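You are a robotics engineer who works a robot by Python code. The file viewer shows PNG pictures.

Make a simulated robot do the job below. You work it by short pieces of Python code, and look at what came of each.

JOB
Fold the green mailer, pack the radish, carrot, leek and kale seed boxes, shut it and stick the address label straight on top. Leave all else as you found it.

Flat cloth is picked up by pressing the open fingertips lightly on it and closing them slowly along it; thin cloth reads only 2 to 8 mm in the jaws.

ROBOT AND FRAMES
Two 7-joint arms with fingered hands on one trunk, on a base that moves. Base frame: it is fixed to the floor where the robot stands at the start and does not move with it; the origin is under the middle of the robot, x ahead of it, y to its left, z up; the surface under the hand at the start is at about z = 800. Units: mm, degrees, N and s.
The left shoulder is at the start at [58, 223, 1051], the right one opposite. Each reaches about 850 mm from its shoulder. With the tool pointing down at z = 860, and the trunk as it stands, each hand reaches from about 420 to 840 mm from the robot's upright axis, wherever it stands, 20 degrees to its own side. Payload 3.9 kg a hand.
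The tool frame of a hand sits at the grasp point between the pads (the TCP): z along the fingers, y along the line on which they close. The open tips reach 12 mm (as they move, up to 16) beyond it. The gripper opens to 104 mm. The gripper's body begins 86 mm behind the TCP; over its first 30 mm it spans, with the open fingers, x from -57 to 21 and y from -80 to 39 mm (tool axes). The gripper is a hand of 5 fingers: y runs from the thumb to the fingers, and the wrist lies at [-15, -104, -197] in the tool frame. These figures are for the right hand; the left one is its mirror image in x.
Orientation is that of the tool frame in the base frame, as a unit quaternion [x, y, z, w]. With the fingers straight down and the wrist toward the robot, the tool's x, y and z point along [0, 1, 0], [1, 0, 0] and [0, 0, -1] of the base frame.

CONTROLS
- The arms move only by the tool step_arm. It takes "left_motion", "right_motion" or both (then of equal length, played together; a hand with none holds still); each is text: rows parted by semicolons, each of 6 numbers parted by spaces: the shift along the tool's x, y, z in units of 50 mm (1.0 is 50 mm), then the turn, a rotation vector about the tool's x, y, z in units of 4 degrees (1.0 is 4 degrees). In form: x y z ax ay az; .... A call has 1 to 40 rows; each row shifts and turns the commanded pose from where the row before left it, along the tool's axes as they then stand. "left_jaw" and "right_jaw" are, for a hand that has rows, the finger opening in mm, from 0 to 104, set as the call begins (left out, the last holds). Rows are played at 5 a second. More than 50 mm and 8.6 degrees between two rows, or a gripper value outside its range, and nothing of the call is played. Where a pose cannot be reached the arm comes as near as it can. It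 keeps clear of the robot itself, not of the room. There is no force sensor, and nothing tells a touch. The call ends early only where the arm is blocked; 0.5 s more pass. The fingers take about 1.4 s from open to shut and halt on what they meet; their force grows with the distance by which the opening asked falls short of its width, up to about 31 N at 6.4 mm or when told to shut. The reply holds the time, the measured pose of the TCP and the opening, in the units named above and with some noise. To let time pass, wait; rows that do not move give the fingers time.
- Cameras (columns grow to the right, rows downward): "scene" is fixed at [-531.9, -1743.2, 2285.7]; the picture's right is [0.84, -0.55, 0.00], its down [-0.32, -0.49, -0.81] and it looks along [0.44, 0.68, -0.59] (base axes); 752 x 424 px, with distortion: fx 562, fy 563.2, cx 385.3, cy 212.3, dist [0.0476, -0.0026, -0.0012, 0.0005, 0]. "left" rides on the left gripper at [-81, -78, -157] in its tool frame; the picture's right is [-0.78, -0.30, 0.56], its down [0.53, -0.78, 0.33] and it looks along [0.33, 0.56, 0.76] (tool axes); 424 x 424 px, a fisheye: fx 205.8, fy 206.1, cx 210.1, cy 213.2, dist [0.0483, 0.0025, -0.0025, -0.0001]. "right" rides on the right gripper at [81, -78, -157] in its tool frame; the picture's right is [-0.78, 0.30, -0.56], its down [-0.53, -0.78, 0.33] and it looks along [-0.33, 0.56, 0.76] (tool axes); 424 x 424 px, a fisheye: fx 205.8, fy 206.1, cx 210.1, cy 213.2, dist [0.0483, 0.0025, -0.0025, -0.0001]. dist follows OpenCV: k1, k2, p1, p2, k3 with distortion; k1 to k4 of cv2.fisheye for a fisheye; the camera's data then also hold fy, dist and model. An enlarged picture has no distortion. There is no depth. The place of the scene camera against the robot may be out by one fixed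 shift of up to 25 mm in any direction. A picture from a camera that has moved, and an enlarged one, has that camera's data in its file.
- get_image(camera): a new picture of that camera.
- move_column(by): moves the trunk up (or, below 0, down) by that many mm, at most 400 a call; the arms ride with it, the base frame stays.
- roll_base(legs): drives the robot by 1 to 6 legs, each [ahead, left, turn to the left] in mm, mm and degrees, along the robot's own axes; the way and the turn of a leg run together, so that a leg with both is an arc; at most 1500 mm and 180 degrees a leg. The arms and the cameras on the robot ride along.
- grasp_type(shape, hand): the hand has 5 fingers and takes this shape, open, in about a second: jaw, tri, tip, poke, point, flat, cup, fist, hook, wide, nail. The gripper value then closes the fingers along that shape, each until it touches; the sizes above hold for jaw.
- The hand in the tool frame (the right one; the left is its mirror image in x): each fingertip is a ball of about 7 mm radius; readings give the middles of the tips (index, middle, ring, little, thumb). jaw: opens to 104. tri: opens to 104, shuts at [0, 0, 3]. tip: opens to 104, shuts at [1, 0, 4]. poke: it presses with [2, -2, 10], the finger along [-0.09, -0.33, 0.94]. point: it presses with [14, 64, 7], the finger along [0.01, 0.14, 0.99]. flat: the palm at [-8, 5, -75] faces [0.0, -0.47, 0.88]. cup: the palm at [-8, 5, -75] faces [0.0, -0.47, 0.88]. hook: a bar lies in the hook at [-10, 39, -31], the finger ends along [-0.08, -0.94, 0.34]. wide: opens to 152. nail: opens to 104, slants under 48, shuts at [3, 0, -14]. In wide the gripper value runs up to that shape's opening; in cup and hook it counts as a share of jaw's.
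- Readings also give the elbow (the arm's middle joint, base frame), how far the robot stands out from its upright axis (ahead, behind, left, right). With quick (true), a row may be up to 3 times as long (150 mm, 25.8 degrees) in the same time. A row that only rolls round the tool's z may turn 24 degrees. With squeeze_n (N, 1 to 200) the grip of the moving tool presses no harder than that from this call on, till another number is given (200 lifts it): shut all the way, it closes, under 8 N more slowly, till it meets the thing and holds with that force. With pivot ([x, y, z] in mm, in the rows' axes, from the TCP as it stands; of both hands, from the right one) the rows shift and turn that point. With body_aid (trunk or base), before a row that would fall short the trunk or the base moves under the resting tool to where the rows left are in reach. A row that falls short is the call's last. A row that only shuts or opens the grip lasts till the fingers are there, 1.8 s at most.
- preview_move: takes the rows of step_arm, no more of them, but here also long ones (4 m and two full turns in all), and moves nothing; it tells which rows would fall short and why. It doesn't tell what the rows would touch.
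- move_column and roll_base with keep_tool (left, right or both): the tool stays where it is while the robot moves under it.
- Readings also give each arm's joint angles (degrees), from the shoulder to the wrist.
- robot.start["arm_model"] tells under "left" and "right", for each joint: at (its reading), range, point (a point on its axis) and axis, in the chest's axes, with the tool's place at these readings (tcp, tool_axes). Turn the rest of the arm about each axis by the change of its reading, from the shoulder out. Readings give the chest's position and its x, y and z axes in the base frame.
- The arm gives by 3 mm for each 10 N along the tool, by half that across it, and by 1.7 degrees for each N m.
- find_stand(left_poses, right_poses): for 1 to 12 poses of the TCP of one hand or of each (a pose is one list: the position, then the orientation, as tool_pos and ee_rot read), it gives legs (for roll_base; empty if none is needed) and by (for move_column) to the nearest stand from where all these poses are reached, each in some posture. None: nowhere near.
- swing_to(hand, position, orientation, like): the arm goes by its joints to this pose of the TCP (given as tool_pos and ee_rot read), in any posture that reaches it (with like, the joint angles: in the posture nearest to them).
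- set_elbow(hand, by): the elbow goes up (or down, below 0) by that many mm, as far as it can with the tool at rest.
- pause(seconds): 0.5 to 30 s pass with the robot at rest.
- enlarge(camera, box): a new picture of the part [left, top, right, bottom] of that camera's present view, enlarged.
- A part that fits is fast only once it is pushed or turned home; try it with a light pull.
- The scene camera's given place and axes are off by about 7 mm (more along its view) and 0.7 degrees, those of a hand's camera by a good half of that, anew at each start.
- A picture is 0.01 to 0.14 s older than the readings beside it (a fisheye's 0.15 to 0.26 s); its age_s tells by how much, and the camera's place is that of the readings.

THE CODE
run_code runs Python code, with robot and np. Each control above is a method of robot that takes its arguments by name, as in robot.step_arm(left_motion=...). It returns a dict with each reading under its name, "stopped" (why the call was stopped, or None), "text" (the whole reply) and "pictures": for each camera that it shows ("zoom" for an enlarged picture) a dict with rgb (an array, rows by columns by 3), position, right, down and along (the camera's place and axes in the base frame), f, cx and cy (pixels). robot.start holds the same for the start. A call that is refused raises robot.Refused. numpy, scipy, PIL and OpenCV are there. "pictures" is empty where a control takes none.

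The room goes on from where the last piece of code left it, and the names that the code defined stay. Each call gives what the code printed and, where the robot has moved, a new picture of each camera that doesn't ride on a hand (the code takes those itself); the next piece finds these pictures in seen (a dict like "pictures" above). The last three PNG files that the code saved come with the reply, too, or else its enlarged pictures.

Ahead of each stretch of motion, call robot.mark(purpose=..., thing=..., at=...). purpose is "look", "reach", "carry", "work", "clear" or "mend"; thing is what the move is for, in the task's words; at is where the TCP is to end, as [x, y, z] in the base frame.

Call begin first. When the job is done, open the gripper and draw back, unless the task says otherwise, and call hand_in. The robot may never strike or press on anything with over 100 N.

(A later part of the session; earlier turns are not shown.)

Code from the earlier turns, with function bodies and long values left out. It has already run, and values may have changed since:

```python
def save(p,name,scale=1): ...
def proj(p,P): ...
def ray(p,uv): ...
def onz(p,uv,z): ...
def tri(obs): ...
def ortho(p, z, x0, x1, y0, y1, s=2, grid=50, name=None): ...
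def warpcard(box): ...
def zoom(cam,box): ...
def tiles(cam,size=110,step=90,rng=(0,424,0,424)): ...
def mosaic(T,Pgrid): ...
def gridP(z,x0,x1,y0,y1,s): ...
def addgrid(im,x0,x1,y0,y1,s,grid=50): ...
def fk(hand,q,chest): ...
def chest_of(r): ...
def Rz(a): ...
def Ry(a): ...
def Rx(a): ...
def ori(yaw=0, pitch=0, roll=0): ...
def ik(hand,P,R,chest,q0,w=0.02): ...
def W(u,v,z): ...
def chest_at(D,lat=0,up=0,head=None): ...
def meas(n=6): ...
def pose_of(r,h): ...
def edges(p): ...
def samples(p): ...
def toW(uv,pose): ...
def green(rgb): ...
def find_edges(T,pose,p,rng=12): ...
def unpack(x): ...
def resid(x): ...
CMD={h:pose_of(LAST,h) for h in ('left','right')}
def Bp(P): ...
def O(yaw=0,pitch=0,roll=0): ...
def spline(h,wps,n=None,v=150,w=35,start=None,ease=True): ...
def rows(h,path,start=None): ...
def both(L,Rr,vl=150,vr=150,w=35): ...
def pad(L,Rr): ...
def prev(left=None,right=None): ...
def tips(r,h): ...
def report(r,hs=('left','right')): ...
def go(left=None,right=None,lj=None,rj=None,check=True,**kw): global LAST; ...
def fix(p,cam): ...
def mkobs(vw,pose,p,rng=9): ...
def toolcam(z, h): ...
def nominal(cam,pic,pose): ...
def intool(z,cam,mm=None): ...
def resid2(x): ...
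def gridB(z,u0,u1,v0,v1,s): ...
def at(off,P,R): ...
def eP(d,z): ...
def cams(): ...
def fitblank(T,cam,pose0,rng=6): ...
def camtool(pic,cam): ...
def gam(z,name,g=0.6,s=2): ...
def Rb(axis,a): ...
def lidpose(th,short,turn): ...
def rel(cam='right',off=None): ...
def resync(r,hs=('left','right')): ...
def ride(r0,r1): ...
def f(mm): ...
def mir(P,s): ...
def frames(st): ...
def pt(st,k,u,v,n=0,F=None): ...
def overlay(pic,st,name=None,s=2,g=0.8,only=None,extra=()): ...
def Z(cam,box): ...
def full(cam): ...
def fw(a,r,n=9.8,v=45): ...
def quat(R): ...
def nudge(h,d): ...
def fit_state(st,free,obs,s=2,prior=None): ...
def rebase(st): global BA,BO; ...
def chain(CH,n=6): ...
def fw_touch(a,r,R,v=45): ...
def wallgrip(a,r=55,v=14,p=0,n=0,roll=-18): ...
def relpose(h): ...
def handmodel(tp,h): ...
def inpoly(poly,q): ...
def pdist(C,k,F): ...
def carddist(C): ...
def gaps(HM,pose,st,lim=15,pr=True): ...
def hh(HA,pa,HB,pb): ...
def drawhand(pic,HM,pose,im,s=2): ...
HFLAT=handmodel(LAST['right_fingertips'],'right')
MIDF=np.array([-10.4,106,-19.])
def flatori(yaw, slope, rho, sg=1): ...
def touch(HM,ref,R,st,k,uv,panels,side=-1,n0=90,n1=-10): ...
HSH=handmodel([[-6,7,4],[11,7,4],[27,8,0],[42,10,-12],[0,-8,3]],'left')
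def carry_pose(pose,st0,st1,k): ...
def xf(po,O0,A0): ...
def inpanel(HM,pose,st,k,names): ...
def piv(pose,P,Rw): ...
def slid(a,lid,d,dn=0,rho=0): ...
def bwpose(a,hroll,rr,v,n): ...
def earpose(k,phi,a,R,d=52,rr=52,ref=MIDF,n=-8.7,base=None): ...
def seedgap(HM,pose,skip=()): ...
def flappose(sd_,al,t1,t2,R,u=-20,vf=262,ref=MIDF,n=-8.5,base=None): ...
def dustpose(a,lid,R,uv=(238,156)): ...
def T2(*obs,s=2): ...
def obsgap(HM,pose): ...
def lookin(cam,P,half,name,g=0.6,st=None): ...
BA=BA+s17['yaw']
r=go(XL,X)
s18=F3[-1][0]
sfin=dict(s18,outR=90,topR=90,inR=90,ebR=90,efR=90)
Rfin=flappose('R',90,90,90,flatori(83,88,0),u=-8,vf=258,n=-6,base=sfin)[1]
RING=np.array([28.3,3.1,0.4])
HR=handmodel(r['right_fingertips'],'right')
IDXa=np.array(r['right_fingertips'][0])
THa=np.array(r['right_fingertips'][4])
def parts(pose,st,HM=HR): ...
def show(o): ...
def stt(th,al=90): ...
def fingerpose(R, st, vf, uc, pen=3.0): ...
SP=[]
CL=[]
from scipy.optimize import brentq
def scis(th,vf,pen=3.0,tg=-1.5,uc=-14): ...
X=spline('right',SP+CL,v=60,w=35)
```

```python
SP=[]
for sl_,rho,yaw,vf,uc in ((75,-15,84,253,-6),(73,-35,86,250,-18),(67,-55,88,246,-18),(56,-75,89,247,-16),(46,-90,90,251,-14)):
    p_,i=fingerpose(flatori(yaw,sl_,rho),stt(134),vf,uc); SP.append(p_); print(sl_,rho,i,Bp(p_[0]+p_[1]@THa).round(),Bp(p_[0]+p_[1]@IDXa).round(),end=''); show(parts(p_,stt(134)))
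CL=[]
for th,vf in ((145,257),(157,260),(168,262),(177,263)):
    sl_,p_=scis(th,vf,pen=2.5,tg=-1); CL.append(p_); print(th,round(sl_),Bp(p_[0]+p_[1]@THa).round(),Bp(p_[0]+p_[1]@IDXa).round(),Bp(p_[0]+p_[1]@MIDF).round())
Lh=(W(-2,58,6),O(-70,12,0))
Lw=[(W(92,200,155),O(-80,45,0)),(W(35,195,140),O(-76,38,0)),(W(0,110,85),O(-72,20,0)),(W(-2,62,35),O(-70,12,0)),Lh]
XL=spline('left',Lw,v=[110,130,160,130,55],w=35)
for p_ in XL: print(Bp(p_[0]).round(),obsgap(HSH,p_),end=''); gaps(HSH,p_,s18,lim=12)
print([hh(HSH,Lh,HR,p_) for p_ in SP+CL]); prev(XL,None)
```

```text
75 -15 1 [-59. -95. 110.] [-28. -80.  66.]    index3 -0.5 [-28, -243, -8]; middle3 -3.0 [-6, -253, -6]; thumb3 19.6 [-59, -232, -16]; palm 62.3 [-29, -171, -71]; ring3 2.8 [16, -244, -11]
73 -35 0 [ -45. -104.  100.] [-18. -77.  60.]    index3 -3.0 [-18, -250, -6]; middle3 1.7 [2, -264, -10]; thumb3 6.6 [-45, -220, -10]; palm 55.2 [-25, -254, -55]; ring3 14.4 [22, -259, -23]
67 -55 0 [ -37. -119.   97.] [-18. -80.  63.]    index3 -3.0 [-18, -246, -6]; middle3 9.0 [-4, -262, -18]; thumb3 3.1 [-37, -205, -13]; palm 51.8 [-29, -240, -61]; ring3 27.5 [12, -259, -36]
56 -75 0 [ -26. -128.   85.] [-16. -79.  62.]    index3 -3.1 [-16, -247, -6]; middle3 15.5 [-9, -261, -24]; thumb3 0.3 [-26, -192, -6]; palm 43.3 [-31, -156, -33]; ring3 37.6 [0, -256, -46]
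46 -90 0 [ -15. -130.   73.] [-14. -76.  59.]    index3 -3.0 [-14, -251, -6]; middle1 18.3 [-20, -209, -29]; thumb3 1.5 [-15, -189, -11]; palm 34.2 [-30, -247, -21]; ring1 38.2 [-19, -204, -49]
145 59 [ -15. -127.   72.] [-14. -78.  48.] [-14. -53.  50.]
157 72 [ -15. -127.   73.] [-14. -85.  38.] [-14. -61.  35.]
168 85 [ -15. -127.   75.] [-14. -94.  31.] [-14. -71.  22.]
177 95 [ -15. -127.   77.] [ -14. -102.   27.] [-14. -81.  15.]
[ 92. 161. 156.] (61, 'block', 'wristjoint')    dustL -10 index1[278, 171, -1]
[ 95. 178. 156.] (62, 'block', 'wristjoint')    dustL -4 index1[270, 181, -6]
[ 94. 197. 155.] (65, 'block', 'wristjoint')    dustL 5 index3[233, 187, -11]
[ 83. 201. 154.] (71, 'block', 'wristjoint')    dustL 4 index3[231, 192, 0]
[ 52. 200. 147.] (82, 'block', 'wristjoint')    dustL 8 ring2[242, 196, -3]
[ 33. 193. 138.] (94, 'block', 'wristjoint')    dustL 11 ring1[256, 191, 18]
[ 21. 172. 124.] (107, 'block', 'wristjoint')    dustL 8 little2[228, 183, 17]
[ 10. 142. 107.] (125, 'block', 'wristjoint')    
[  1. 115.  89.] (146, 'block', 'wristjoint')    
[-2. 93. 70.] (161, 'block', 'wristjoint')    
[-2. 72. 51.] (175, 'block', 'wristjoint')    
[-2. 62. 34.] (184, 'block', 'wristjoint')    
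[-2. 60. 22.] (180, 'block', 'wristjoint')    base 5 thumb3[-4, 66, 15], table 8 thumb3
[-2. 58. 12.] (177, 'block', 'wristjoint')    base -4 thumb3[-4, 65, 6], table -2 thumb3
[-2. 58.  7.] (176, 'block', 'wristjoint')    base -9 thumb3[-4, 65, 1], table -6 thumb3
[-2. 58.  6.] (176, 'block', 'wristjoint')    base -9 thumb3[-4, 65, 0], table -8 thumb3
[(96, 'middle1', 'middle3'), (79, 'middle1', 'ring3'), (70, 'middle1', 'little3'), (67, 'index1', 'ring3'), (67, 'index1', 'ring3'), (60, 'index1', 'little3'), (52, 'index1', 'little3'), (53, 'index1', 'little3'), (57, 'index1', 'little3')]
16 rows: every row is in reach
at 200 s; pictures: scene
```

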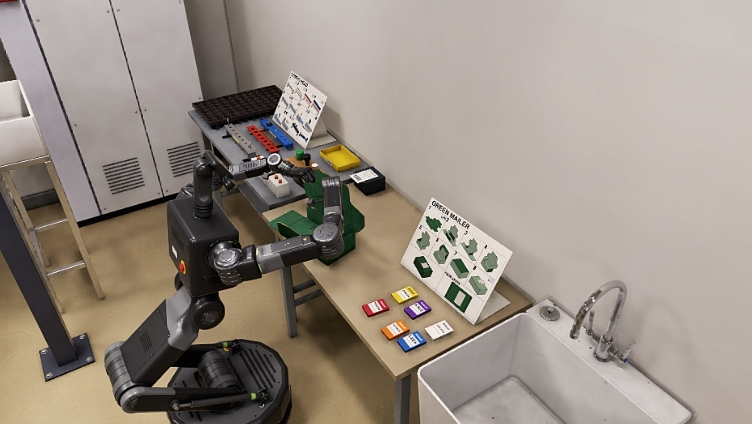

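```python
Lw=[(W(104,182,155),O(-80,46,0)),(W(88,211,153),O(-79,44,0)),(W(24,200,135),O(-76,36,0)),(W(-4,110,82),O(-72,20,0)),(W(-2,62,35),O(-70,12,0)),Lh]
XL=spline('left',Lw,v=[100,120,160,170,130,55],w=35)
robot.mark(purpose='reach',thing='base of the green mailer',at=[float(x) for x in Lh[0]])
r=go(XL,None)
ps=Z('scene',[280,190,380,280]); overlay(ps,s18,'a.png'); pr=full('right'); overlay(pr,s18,'b.png')
pz=lookin('left',W(0,-110,50),65,'c.png',st=s18)
```

```text
17 rows: every row is in reach
t 204.3 stopped: None
left B [-1.1 59.4 14. ] err [0.9 1.4 8. ] [-0.3 -0.5  0.3] w 0.0 idx [-5.8 51.2 11.1] thumb [-1.9 58.8 14.2] q [ 76  47 -74 116  66 -46  11] elb [ 60. 395. 962.]
    tips [[-7.3, 5.3, 4.1], [7.9, -0.5, 1.6], [28.3, 3.1, 0.4], [42.6, 3.8, -11.6], [-1.0, 0.3, -0.1]]
right B [ -25.  -155.8  125.7] err [3.7 5.4 2.3] [ 0.7 -0.2 -0.4] w 0.0 idx [-26.  -71.7  71.2] thumb [-56.5 -78.5 116.7] q [ 110   25  -91   86   94 -103  -34] elb [ 142. -398. 1108.]
    tips [[12.0, 96.5, -24.2], [-10.0, 107.4, -23.7], [-32.7, 100.5, -25.5], [-54.8, 74.8, -35.4], [41.2, 55.8, -47.3]]
at 204 s; pictures: scene, a.png, b.png, c.png
```

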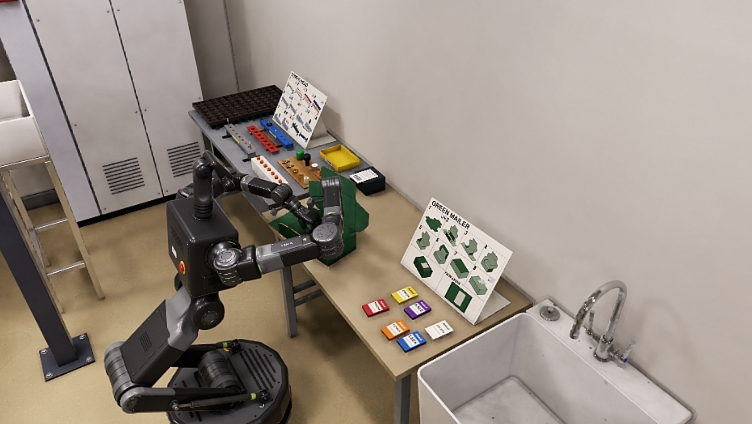

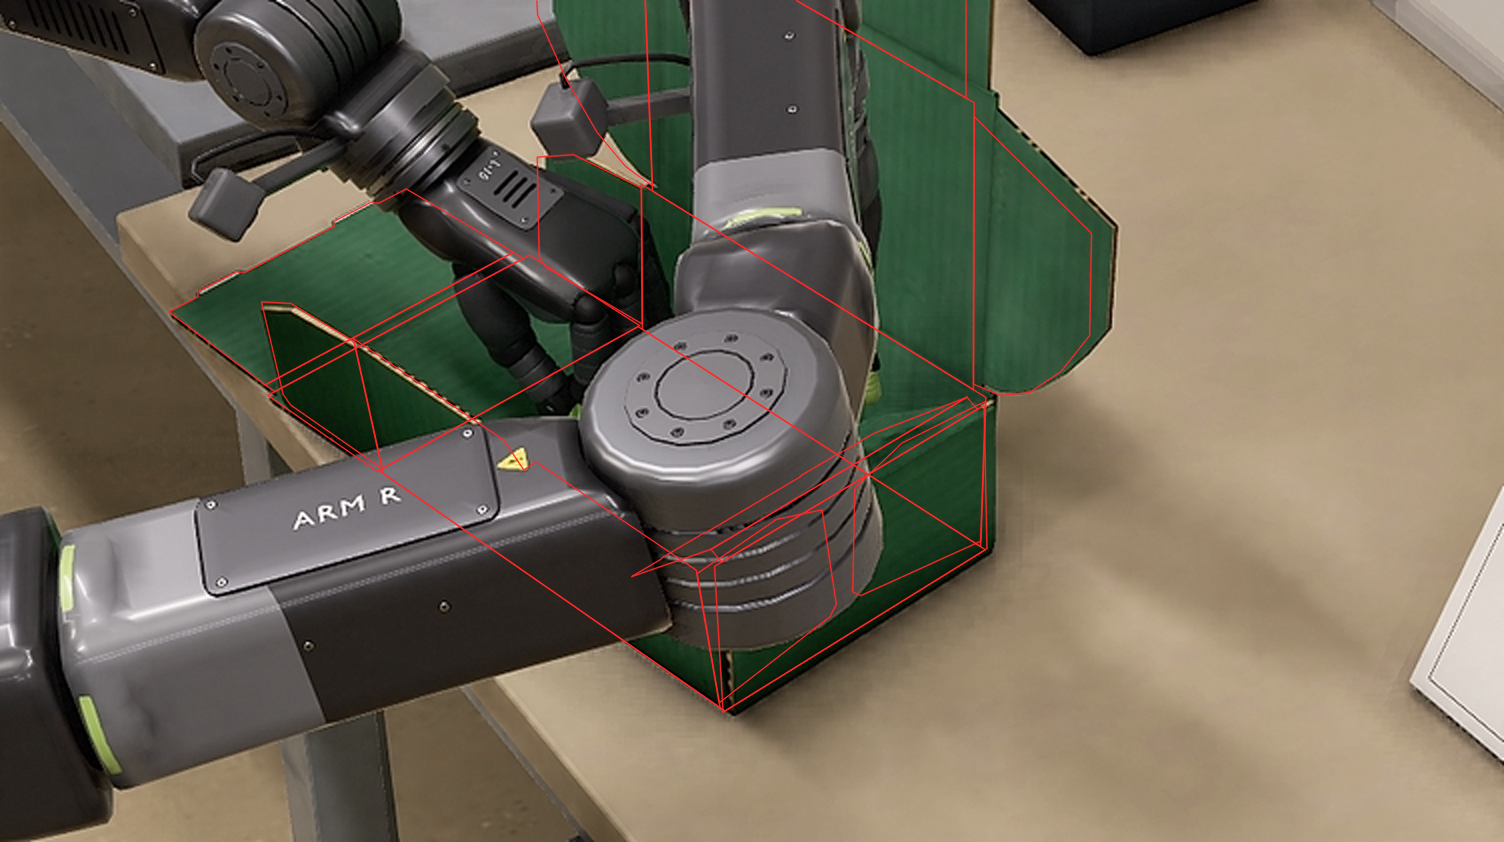

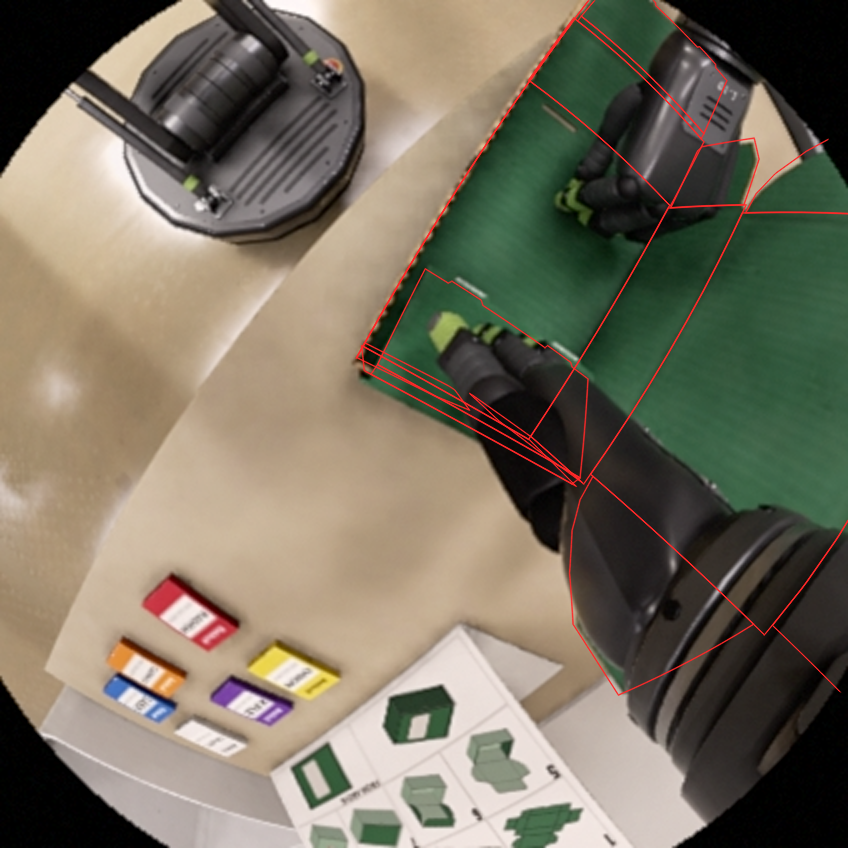

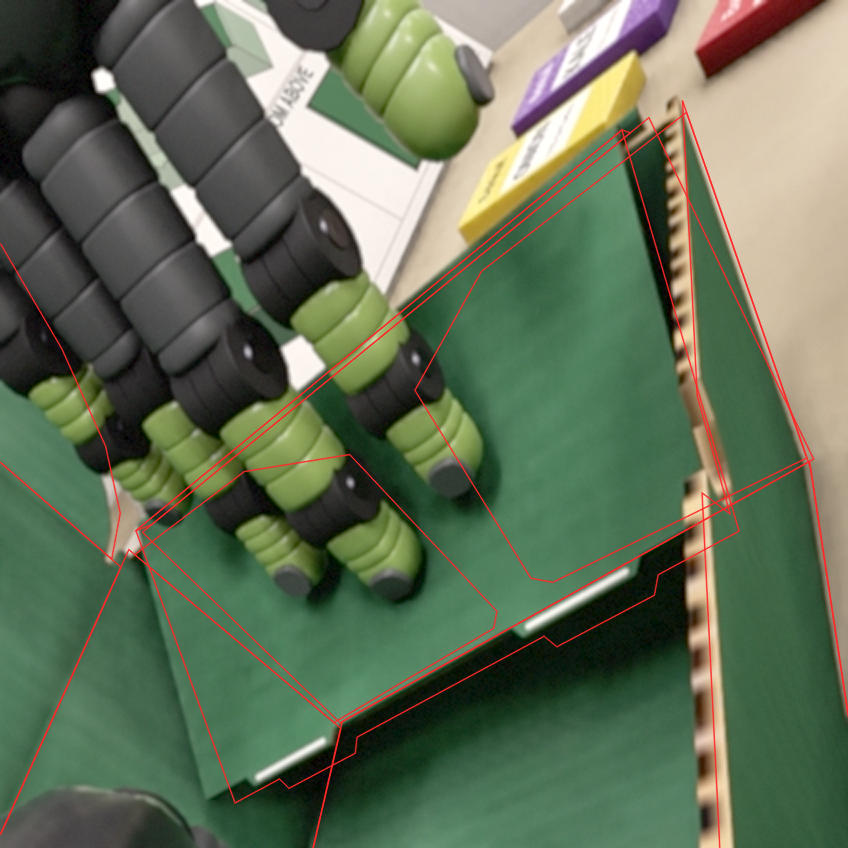

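```python
obs=[(ps,'inL',(-71,285.2),(171,314)),(ps,'efL',(-140,187.5),(262,305)),(ps,'dustR',(276.5,-179.2),(1117,227)),(ps,'lid',(308,-107.7),(998,95)),(ps,'base',(77,-118.7),(993,551)),(ps,'base',(-77,-118.7),(733,714)),(ps,'outR',(78,-199.7),(995,400)),(ps,'outR',(-78,-130),(730,697)),
(pz,'inR',(71,-285.2),(204,798)),(pz,'inR',(-52,-288.5),(632,572)),(pz,'inR',(-29,-288.5),(525,631)),(pz,'inR',(52,-288.5),(254,783)),(pz,'inR',(-74,-207),(620,122)),(pz,'front',(-158,-115.6),(674,100)),(pz,'front',(-158,11),(692,482)),(pz,'back',(158,-115.6),(112,558)),(pz,'base',(-77,-116),(809,459)),
(pr,'base',(-25,111.6),(575,131)),(pr,'base',(-56.5,111.6),(543,107)),(pr,'inR',(-52,-288.5),(457,279)),(pr,'outR',(-78,-199.7),(360,374))]
s19=fit_state(s18,['du','dv','yaw','front','back','lid','outR','topR','inR'],obs)
BO=W(s19['du'],s19['dv'],0); BA=BA+s19['yaw']; s19.update(du=0,dv=0,yaw=0); print(BO,BA); s18=dict(s19)
overlay(pz,s19,'a.png')
HR=handmodel(r['right_fingertips'],'right'); show(parts(pose_of(r,'right'),s19,HR))
```

```text
{'du': 0.1, 'dv': -3.8, 'yaw': 0.5, 'front': 84.5, 'back': 80.1, 'lid': 6.7, 'outR': 90.0, 'topR': 63.5, 'inR': 58.7} res [-0.5  1.   1.7  0.5 -0.4 -0.3  0.4  0.4 -0.7 -0.4  0.  -0.5 -3.   2.4
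 -0.4 -1.1  0.4 -1.1 -0.6 -0.   1.  -0.9  1.2 -1.3 -0.5  1.3 -0.3 -0.4
  0.3 -1.1  0.9  0.7 -1.7 -0.5  1.1  0.6  0.7 -0.8  0.7 -1.1  1.5  1.2]
[285.35542709 -58.61700982 799.4       ] 13.071929028472098
    index3 2.4 [-27, -253, -11]; middle3 -2.4 [-4, -260, -6]; thumb3 38.9 [-57, -255, -10]; palm 68.4 [23, -269, -59]; ring3 -0.5 [18, -252, -8]
at 204 s; pictures: a.png
```

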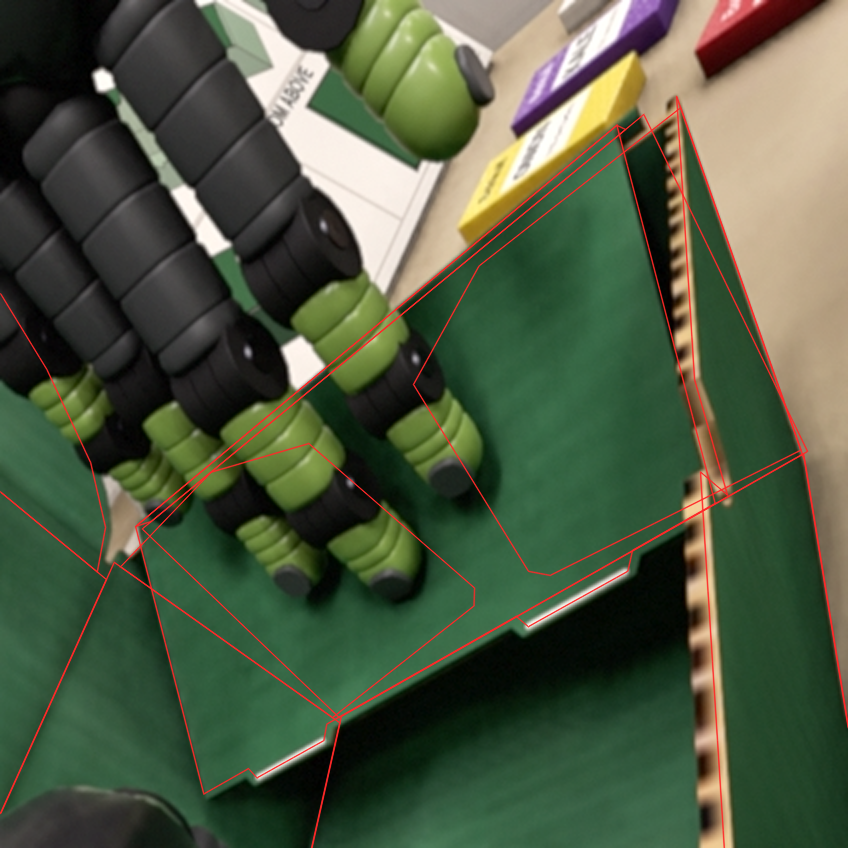

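```python
IDXa=np.array([12,96.5,-24.2]); THa=np.array([41.2,55.8,-47.3]); TP0=np.array([IDXa,[-10.2,106,-20.5],[-32.4,97,-22]])
HR=handmodel([IDXa,TP0[1],TP0[2],[-54.8,74.8,-35.4],THa],'right')
def fingerpose(R,st,vf,uc,pen=3.0):
    Q,t=frames(st)['inR']; tp=TP0@R.T; nn=-(tp@Q)[:,2]; i=nn.argmin()
    return (pt(st,'inR',uc,-vf,-8.6+pen)-tp[i],R),i
SP=[]
for sl_,rho,yaw,th,vf,uc in ((76,-14,84,127,259,-5),(75,-35,86,131,252,-22),(73,-55,88,134,250,-21),(69,-75,89,137,250,-19),(64,-90,90,141,251,-18)):
    p_,i=fingerpose(flatori(yaw,sl_,rho),stt(th),vf,uc); SP.append(p_); print(sl_,rho,i,Bp(p_[0]+p_[1]@THa).round(),Bp(p_[0]+p_[1]@IDXa).round(),end=''); show(parts(p_,stt(th),HR))
CL=[]
for th,vf in ((150,256),(160,260),(169,262),(177,263)):
    sl_,p_=scis(th,vf,pen=3,tg=0,uc=-18); CL.append(p_); print(th,round(sl_),Bp(p_[0]+p_[1]@THa).round(),Bp(p_[0]+p_[1]@IDXa).round(),Bp(p_[0]+p_[1]@MIDF).round())
BIAS=Rz(BA)@np.array([2.5,3,1.5])
X=spline('right',[(p_[0]-BIAS,p_[1]) for p_ in SP+CL[:1]],v=50,w=35); print(len(X)); prev(None,X)
```

```text
76 -14 1 [-57. -88. 112.] [-27. -74.  68.]    index3 -0.4 [-27, -249, -8]; middle3 -3.1 [-5, -259, -6]; thumb3 25.5 [-57, -240, -12]; palm 65.9 [-28, -185, -80]; ring3 3.0 [17, -252, -12]
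75 -35 0 [ -48. -100.  102.] [-22. -74.  61.]    index3 -3.1 [-22, -252, -6]; middle3 1.8 [-3, -267, -10]; thumb3 10.2 [-48, -225, -9]; palm 58.2 [-28, -182, -71]; ring3 14.3 [17, -265, -23]
73 -55 0 [ -40. -112.   98.] [-21. -77.  60.]    index3 -3.1 [-21, -250, -6]; middle3 8.3 [-9, -268, -17]; thumb3 2.4 [-40, -211, -11]; palm 53.6 [-32, -173, -62]; ring3 26.5 [7, -268, -35]
69 -75 0 [ -28. -121.   92.] [-19. -78.  58.]    index3 -3.1 [-19, -250, -6]; middle3 13.3 [-14, -267, -22]; thumb3 -0.7 [-28, -201, -9]; palm 46.6 [-34, -237, -57]; ring3 35.6 [-5, -267, -44]
64 -90 0 [ -19. -127.   84.] [-18. -80.  55.]    index3 -3.0 [-18, -251, -6]; middle3 16.3 [-19, -266, -25]; thumb3 -1.9 [-19, -201, -8]; palm 39.1 [-34, -160, -31]; ring3 39.9 [-16, -262, -49]
150 65 [ -19. -128.   75.] [-18. -82.  45.] [-18. -57.  45.]
160 75 [ -19. -128.   74.] [-18. -88.  36.] [-18. -64.  32.]
169 85 [ -19. -128.   75.] [-18. -95.  31.] [-18. -72.  22.]
177 94 [ -19. -128.   76.] [ -18. -103.   27.] [-18. -81.  15.]
18
18 rows: every row is in reach
at 204 s; pictures: scene
```

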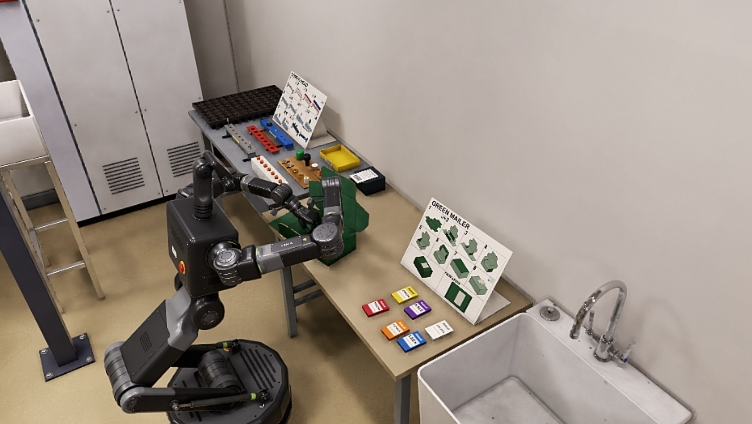

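```python
X=spline('right',[(p_[0]-BIAS,p_[1]) for p_ in SP],v=50,w=35)
robot.mark(purpose='work',thing='right inner wall of the green mailer',at=[float(x) for x in X[-1][0]])
r=go(None,X)
s20=stt(138)
ps=Z('scene',[280,190,380,280]); overlay(ps,s20,'a.png'); pr=lookin('right',W(-15,-115,70),70,'b.png',st=s20)
pz=lookin('left',W(0,-110,50),65,'c.png',st=s20)
```

```text
17 rows: every row is in reach
t 208.4 stopped: None
left B [-0.3 62.6 14.1] err [1.3 0.8 8.1] [-0.4 -0.6  0.3] w 0.0 idx [-5.1 54.4 11.2] thumb [-1.2 62.  14.3] q [ 76  47 -74 115  66 -46  11] elb [ 60. 389. 960.]
    tips [[-7.3, 5.3, 4.1], [7.9, -0.5, 1.6], [28.3, 3.1, 0.4], [42.6, 3.8, -11.6], [-1.0, 0.3, -0.1]]
right B [  47.3 -100.8  131.3] err [1.  3.5 6.6] [ 0.3  0.7 -0.6] w 96.1 idx [-18.6 -77.9  61.8] thumb [ -22.1 -123.3   88.8] q [  99   44  -80  106   90  -64 -124] elb [  90. -492. 1054.]
    tips [[11.4, 94.9, -23.3], [-11.2, 103.3, -15.1], [-32.7, 100.5, -25.5], [-54.8, 74.8, -35.4], [40.1, 57.4, -47.2]]
at 208 s; pictures: scene, a.png, b.png, c.png
```

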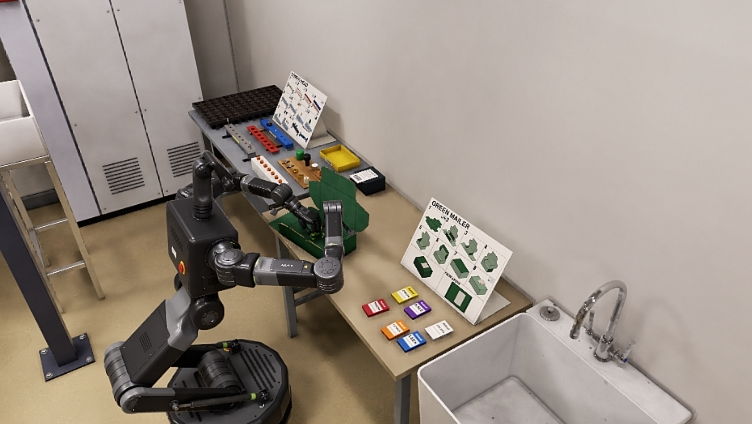

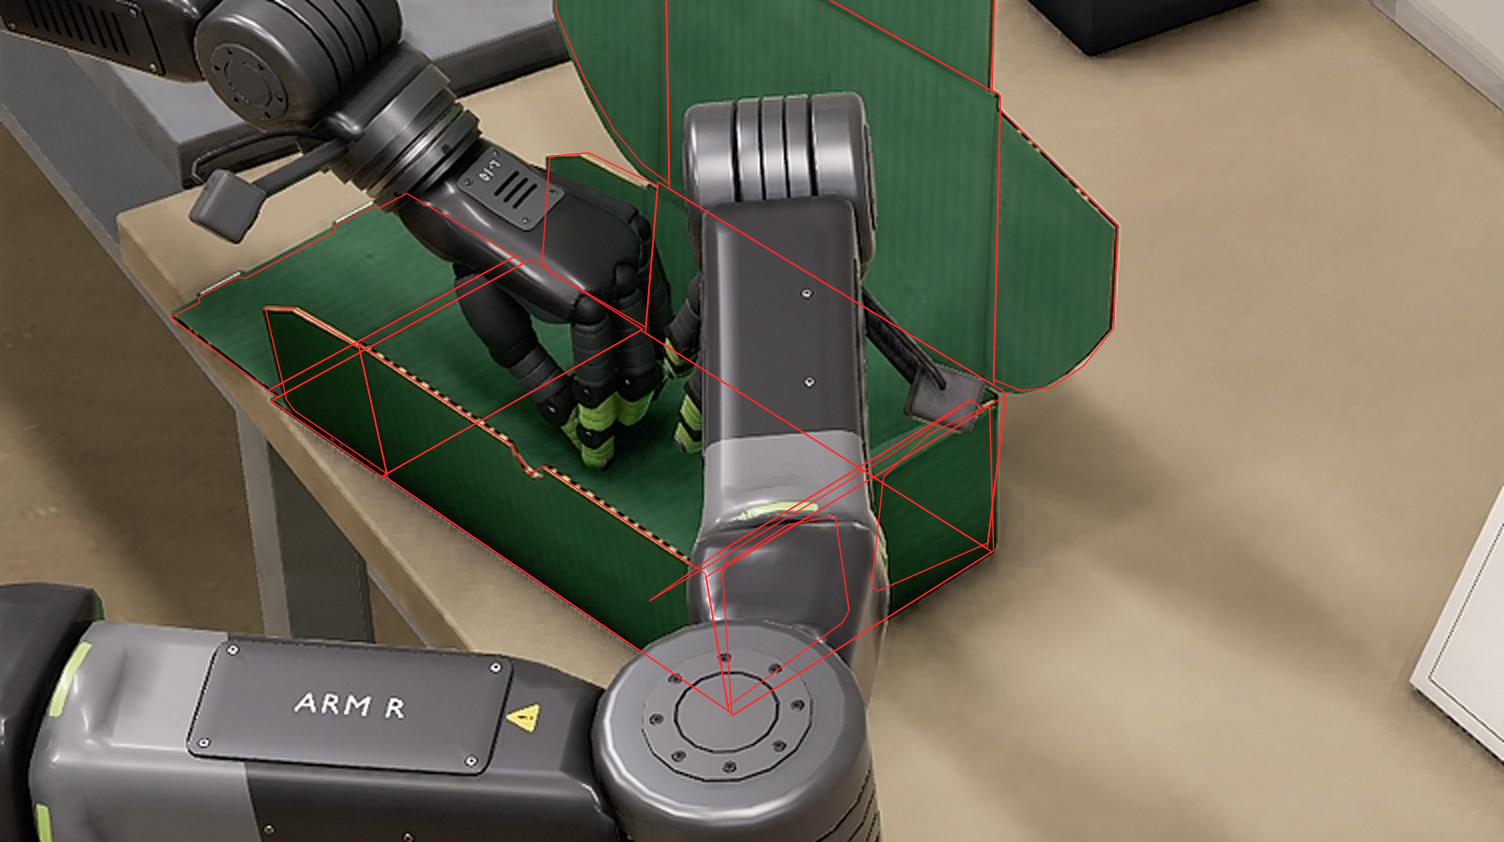

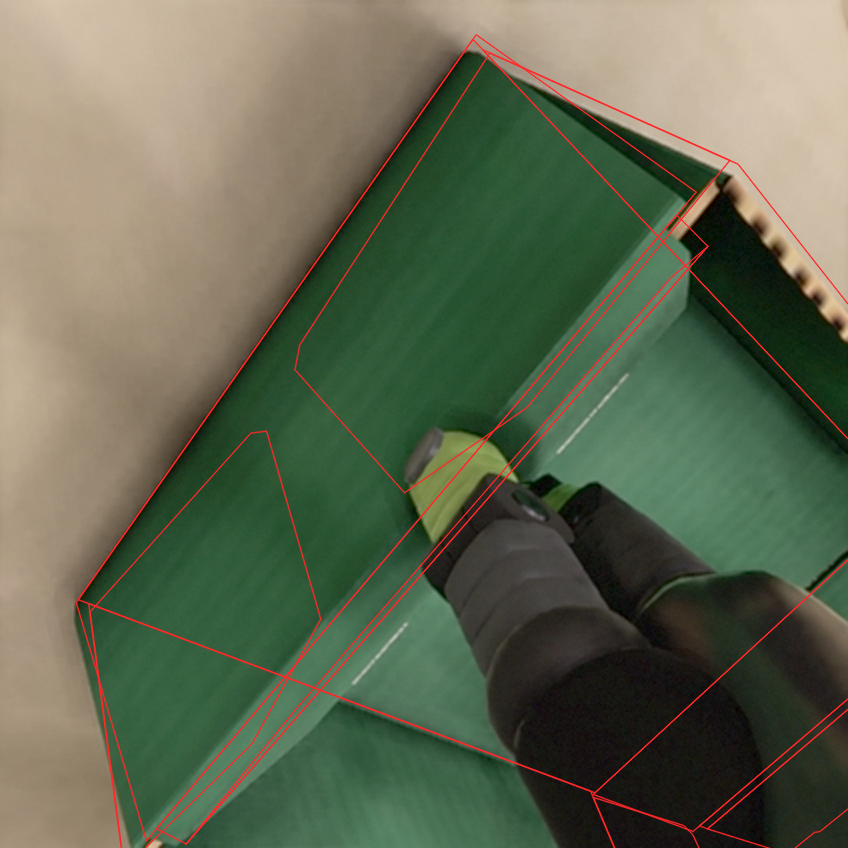

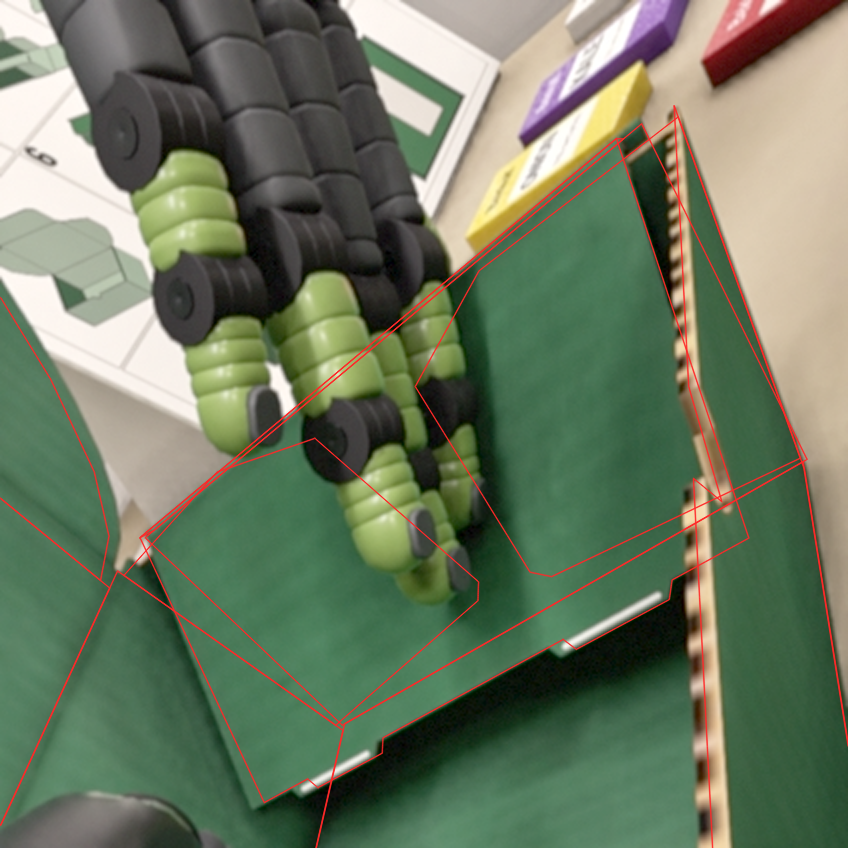

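```python
THc=CMD['right'][0]+CMD['right'][1]@THa; print(Bp(THc))
Lact=pose_of(r,'left'); HLs=handmodel(r['left_fingertips'],'left')
def rollpose(sl_,dv=0,dz=0): return at(THa,THc+Rz(BA)@[0,np.radians(sl_-64)*7.5+dv,dz+min(1,(sl_-64)/25)*1.0],flatori(90,sl_,-90))
for sl_ in (76,88,100,109):
    p_=rollpose(sl_); pa_=(p_[0]+Rz(BA)@[1,3.5,6.5],p_[1]); print(sl_,Bp(pa_[0]+pa_[1]@THa).round(),Bp(pa_[0]+pa_[1]@IDXa).round(),Bp(pa_[0]+pa_[1]@MIDF).round(),hh(HLs,Lact,HR,pa_),end=''); gaps(HR,pa_,stt(180),lim=12)
X=spline('right',[rollpose(s_) for s_ in (76,88,100,109)],w=16); prev(None,X)
X=spline('right',[rollpose(s_) for s_ in (78,92)],w=16)
robot.mark(purpose='work',thing='right inner wall of the green mailer',at=[float(x) for x in X[-1][0]])
r=go(None,X)
s20=stt(162)
ps=Z('scene',[280,190,380,280]); overlay(ps,s20,'a.png'); pr=lookin('right',W(-15,-115,70),70,'b.png',st=s20)
pz=lookin('left',W(0,-110,45),65,'c.png',st=s20)
```

```text
[ -21.70182762 -129.52973659   82.41446898]
76 [ -21. -124.   89.] [-20. -85.  51.] [-19. -60.  46.] (55, 'index1', 'little3')    efR 6 thumb3[-159, -180, -9], outR -1 thumb3[-21, -206, -6], topR -1 thumb3[-21, -194, -6], inR 5 thumb3[-21, -201, 13]
88 [ -21. -123.   90.] [-20. -92.  44.] [-19. -69.  34.] (57, 'index1', 'little3')    efR 6 thumb3[-159, -180, -7], outR -2 thumb3[-21, -207, -4], topR -2 thumb3[-21, -196, -7], inR 4 thumb3[-21, -200, 11]
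100 [ -21. -121.   90.] [ -20. -101.   39.] [-19. -81.  24.] (59, 'index1', 'little1')    efR 5 thumb3[-159, -180, -6], outR -2 thumb3[-21, -207, -3], topR -2 thumb3[-21, -197, -7], inR 2 index3[-20, -251, -11]
109 [ -21. -120.   90.] [ -20. -108.   36.] [-19. -90.  19.] (55, 'index1', 'little1')    base 9 middle3[-21, -90, 17], efR -1 index3[-106, -176, 8], outR -3 thumb3[-21, -207, -1], topR -3 thumb3[-21, -198, -7], inR -5 index3[-20, -254, -4], table 11 middle3
17 rows: every row is in reach
11 rows: every row is in reach
t 211.1 stopped: None
left B [-2.7 61.8 13.5] err [-1.1  0.   7.5] [-0.3 -0.4  0. ] w 0.0 idx [-7.6 53.7 10.6] thumb [-3.6 61.2 13.7] q [ 76  47 -74 115  66 -46  11] elb [ 60. 397. 963.]
    tips [[-7.3, 5.3, 4.1], [7.9, -0.5, 1.6], [28.3, 3.1, 0.4], [42.6, 3.8, -11.6], [-1.0, 0.3, -0.1]]
right B [ 48.8 -79.  113.7] err [2.5 4.8 4.8] [ 0.2  0.2 -0.2] w 96.1 idx [-19.3 -89.8  41.4] thumb [ -19.7 -121.3   88.1] q [ 107   30  -91  106   74  -81 -116] elb [ 136. -422. 1092.]
    tips [[8.9, 96.2, -25.6], [-11.2, 103.3, -15.1], [-32.7, 100.5, -25.5], [-54.8, 74.8, -35.4], [41.8, 56.1, -47.5]]
at 211 s; pictures: scene, a.png, b.png, c.png
```

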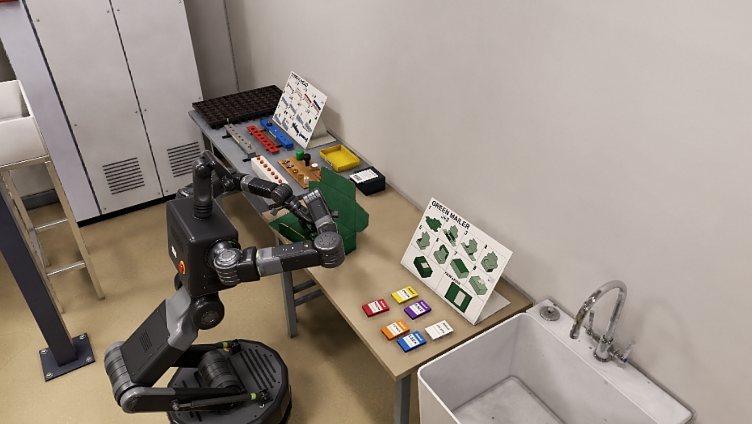

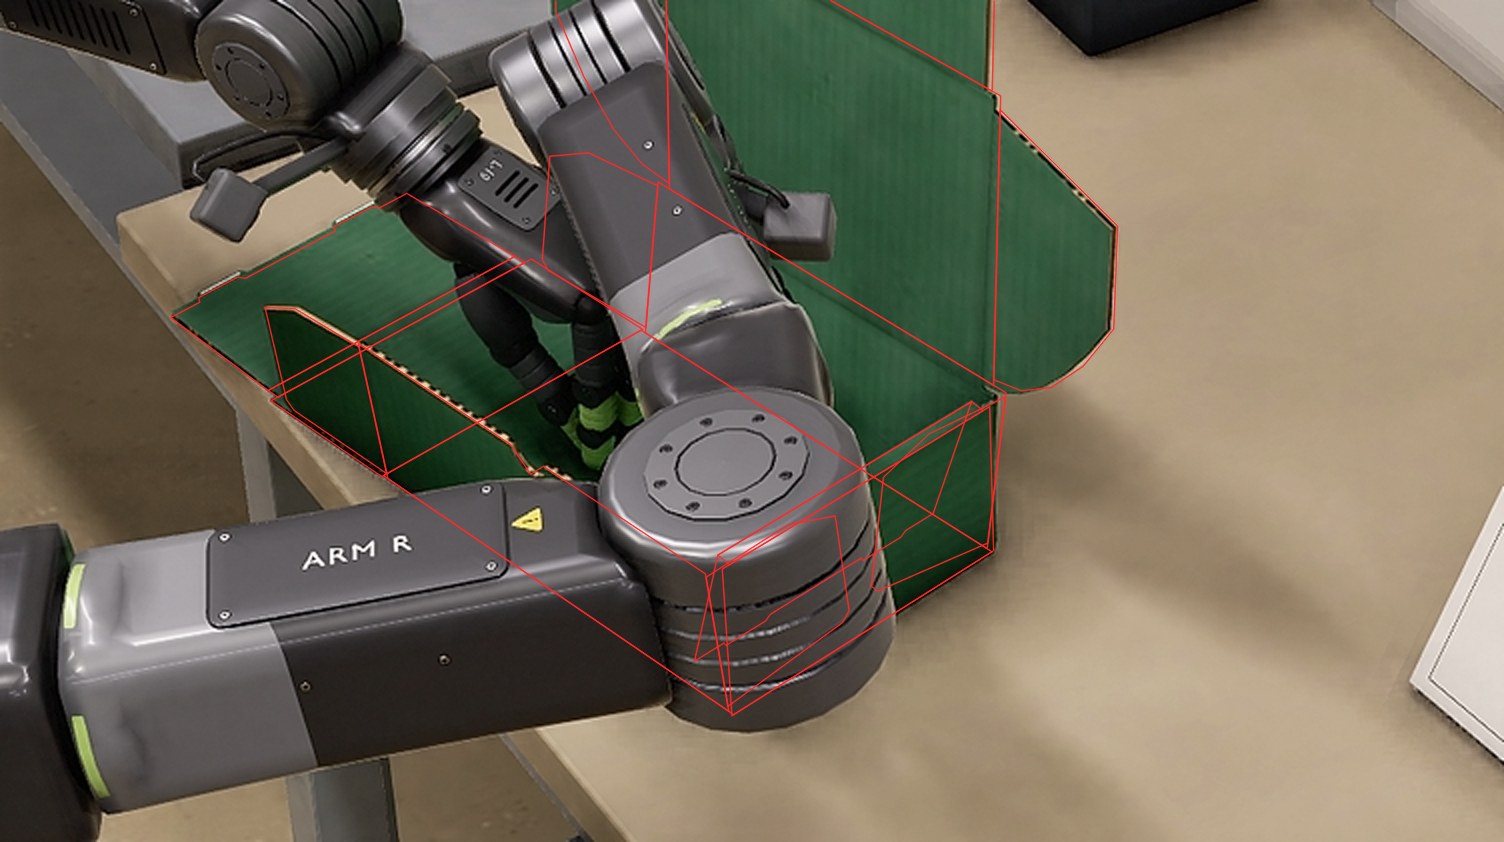

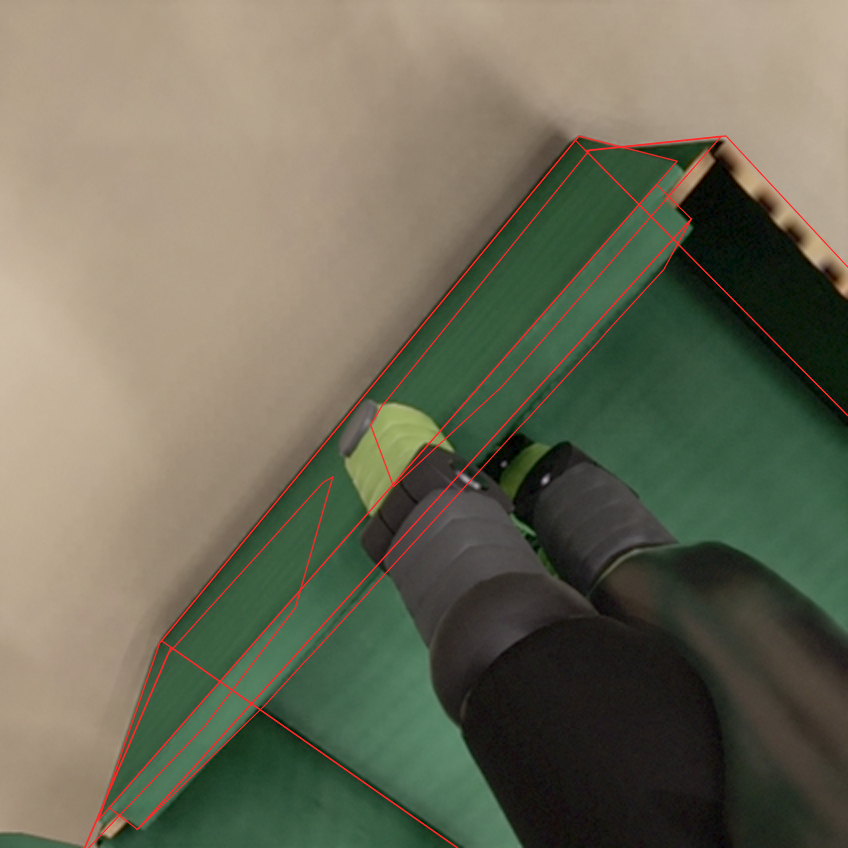

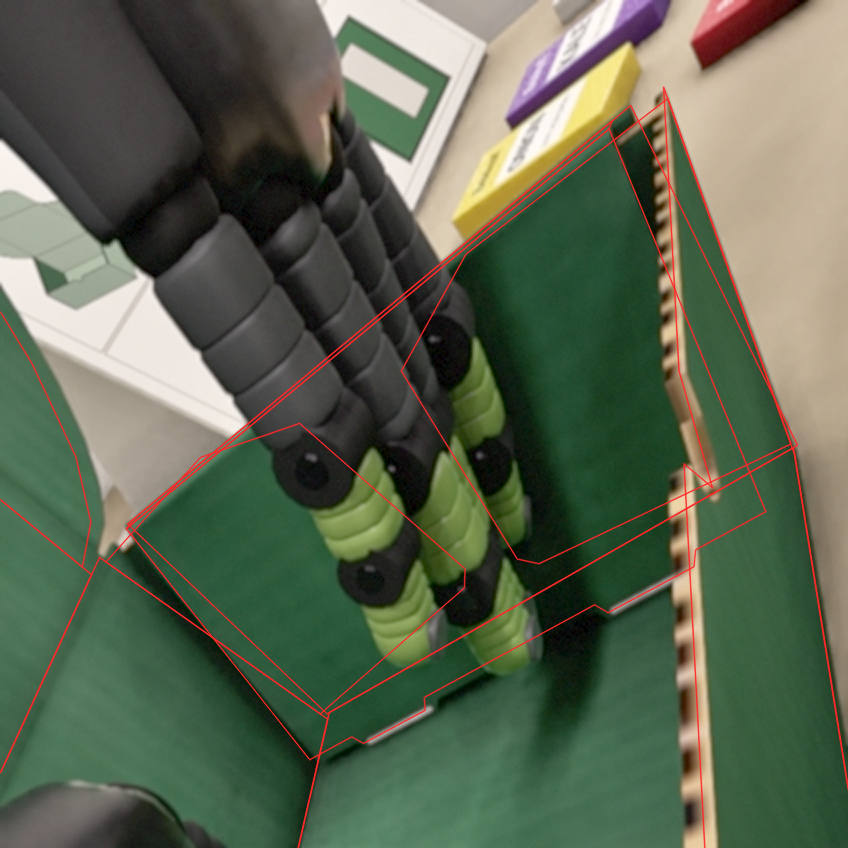

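```python
import inspect
robot.mark(purpose="work",thing="green mailer right inner wall",at=list(rollpose(109)[0]))
r=go(None, spline('right',[rollpose(s) for s in (100,109)],w=16))
print(r['text'])
pL=lookin('left',W(0,-110,45),65,'a.png')
pR=lookin('right',W(0,-110,45),85,'b.png')
pS=Z('scene',[265,170,405,290]); save(pS,'c.png',2)
```

```text
7 rows: every row is in reach
t 213.1 stopped: None
left B [-0.8 60.3 13.7] err [ 0.8 -1.5  7.7] [-0.6 -0.7 -0.1] w 0.0 idx [-5.5 52.2  9.8] thumb [-1.7 59.7 13.9] q [ 76  47 -74 115  66 -46  11] elb [ 59. 395. 965.]
    tips [[-7.1, 5.0, 5.1], [7.5, 1.1, 3.2], [28.3, 3.1, 0.4], [42.6, 3.8, -11.6], [-1.0, 0.3, -0.1]]
right B [ 49.7 -67.2 100.1] err [3.4 8.7 4.6] [ 0.9  0.8 -1.1] w 96.1 idx [ -17.1 -102.7   37.8] thumb [ -20.5 -105.9   81.1] q [ 109   19  -98  102   70  -91 -112] elb [ 153. -367. 1105.]
    tips [[15.6, 93.7, -24.2], [-10.8, 103.7, -16.3], [-32.7, 100.5, -25.5], [-54.8, 74.8, -35.4], [32.1, 60.1, -46.4]]
clock: 213.1
left_tool_pos: [270.9, -0.1, 813.1]
left_ee_rot: [0.954, 0.278, 0.034, 0.107]
left_grip_width: 0.0
left_shape: jaw
left_fingertips: [[-7.1, 5.0, 5.1], [7.5, 1.1, 3.2], [28.3, 3.1, 0.4], [42.6, 3.8, -11.6], [-1.0, 0.3, -0.1]]
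left_joint angles: [76.0, 47.1, -74.3, 115.3, 66.3, -45.9, 10.9]
left_elbow: [59.3, 394.7, 964.6]
right_tool_pos: [349.0, -112.8, 899.5]
right_ee_rot: [0.711, -0.472, 0.421, -0.307]
right_grip_width: 96.1
right_shape: flat
right_fingertips: [[15.6, 93.7, -24.2], [-10.8, 103.7, -16.3], [-32.7, 100.5, -25.5], [-54.8, 74.8, -35.4], [32.1, 60.1, -46.4]]
right_joint angles: [109.4, 19.0, -97.9, 102.2, 69.5, -91.4, -112.5]
right_elbow: [152.6, -367.4, 1105.4]
right joints allow a turn about the tool's z of: [200.0, -120.0]
trunk travel left (down, up): [-174.0, 217.0]
robot x, y, heading: [-216.0, -57.0, 0.1]
stands out: [545.0, 424.0, 522.0, 369.0]
chest position: [-197.1, -55.1, 1058.8]
chest axes: [[0.9863, 0.0018, -0.1651], [-0.0021, 1.0, -0.0015], [0.1651, 0.0018, 0.9863]]
at 213 s; pictures: scene, a.png, b.png, c.png
```

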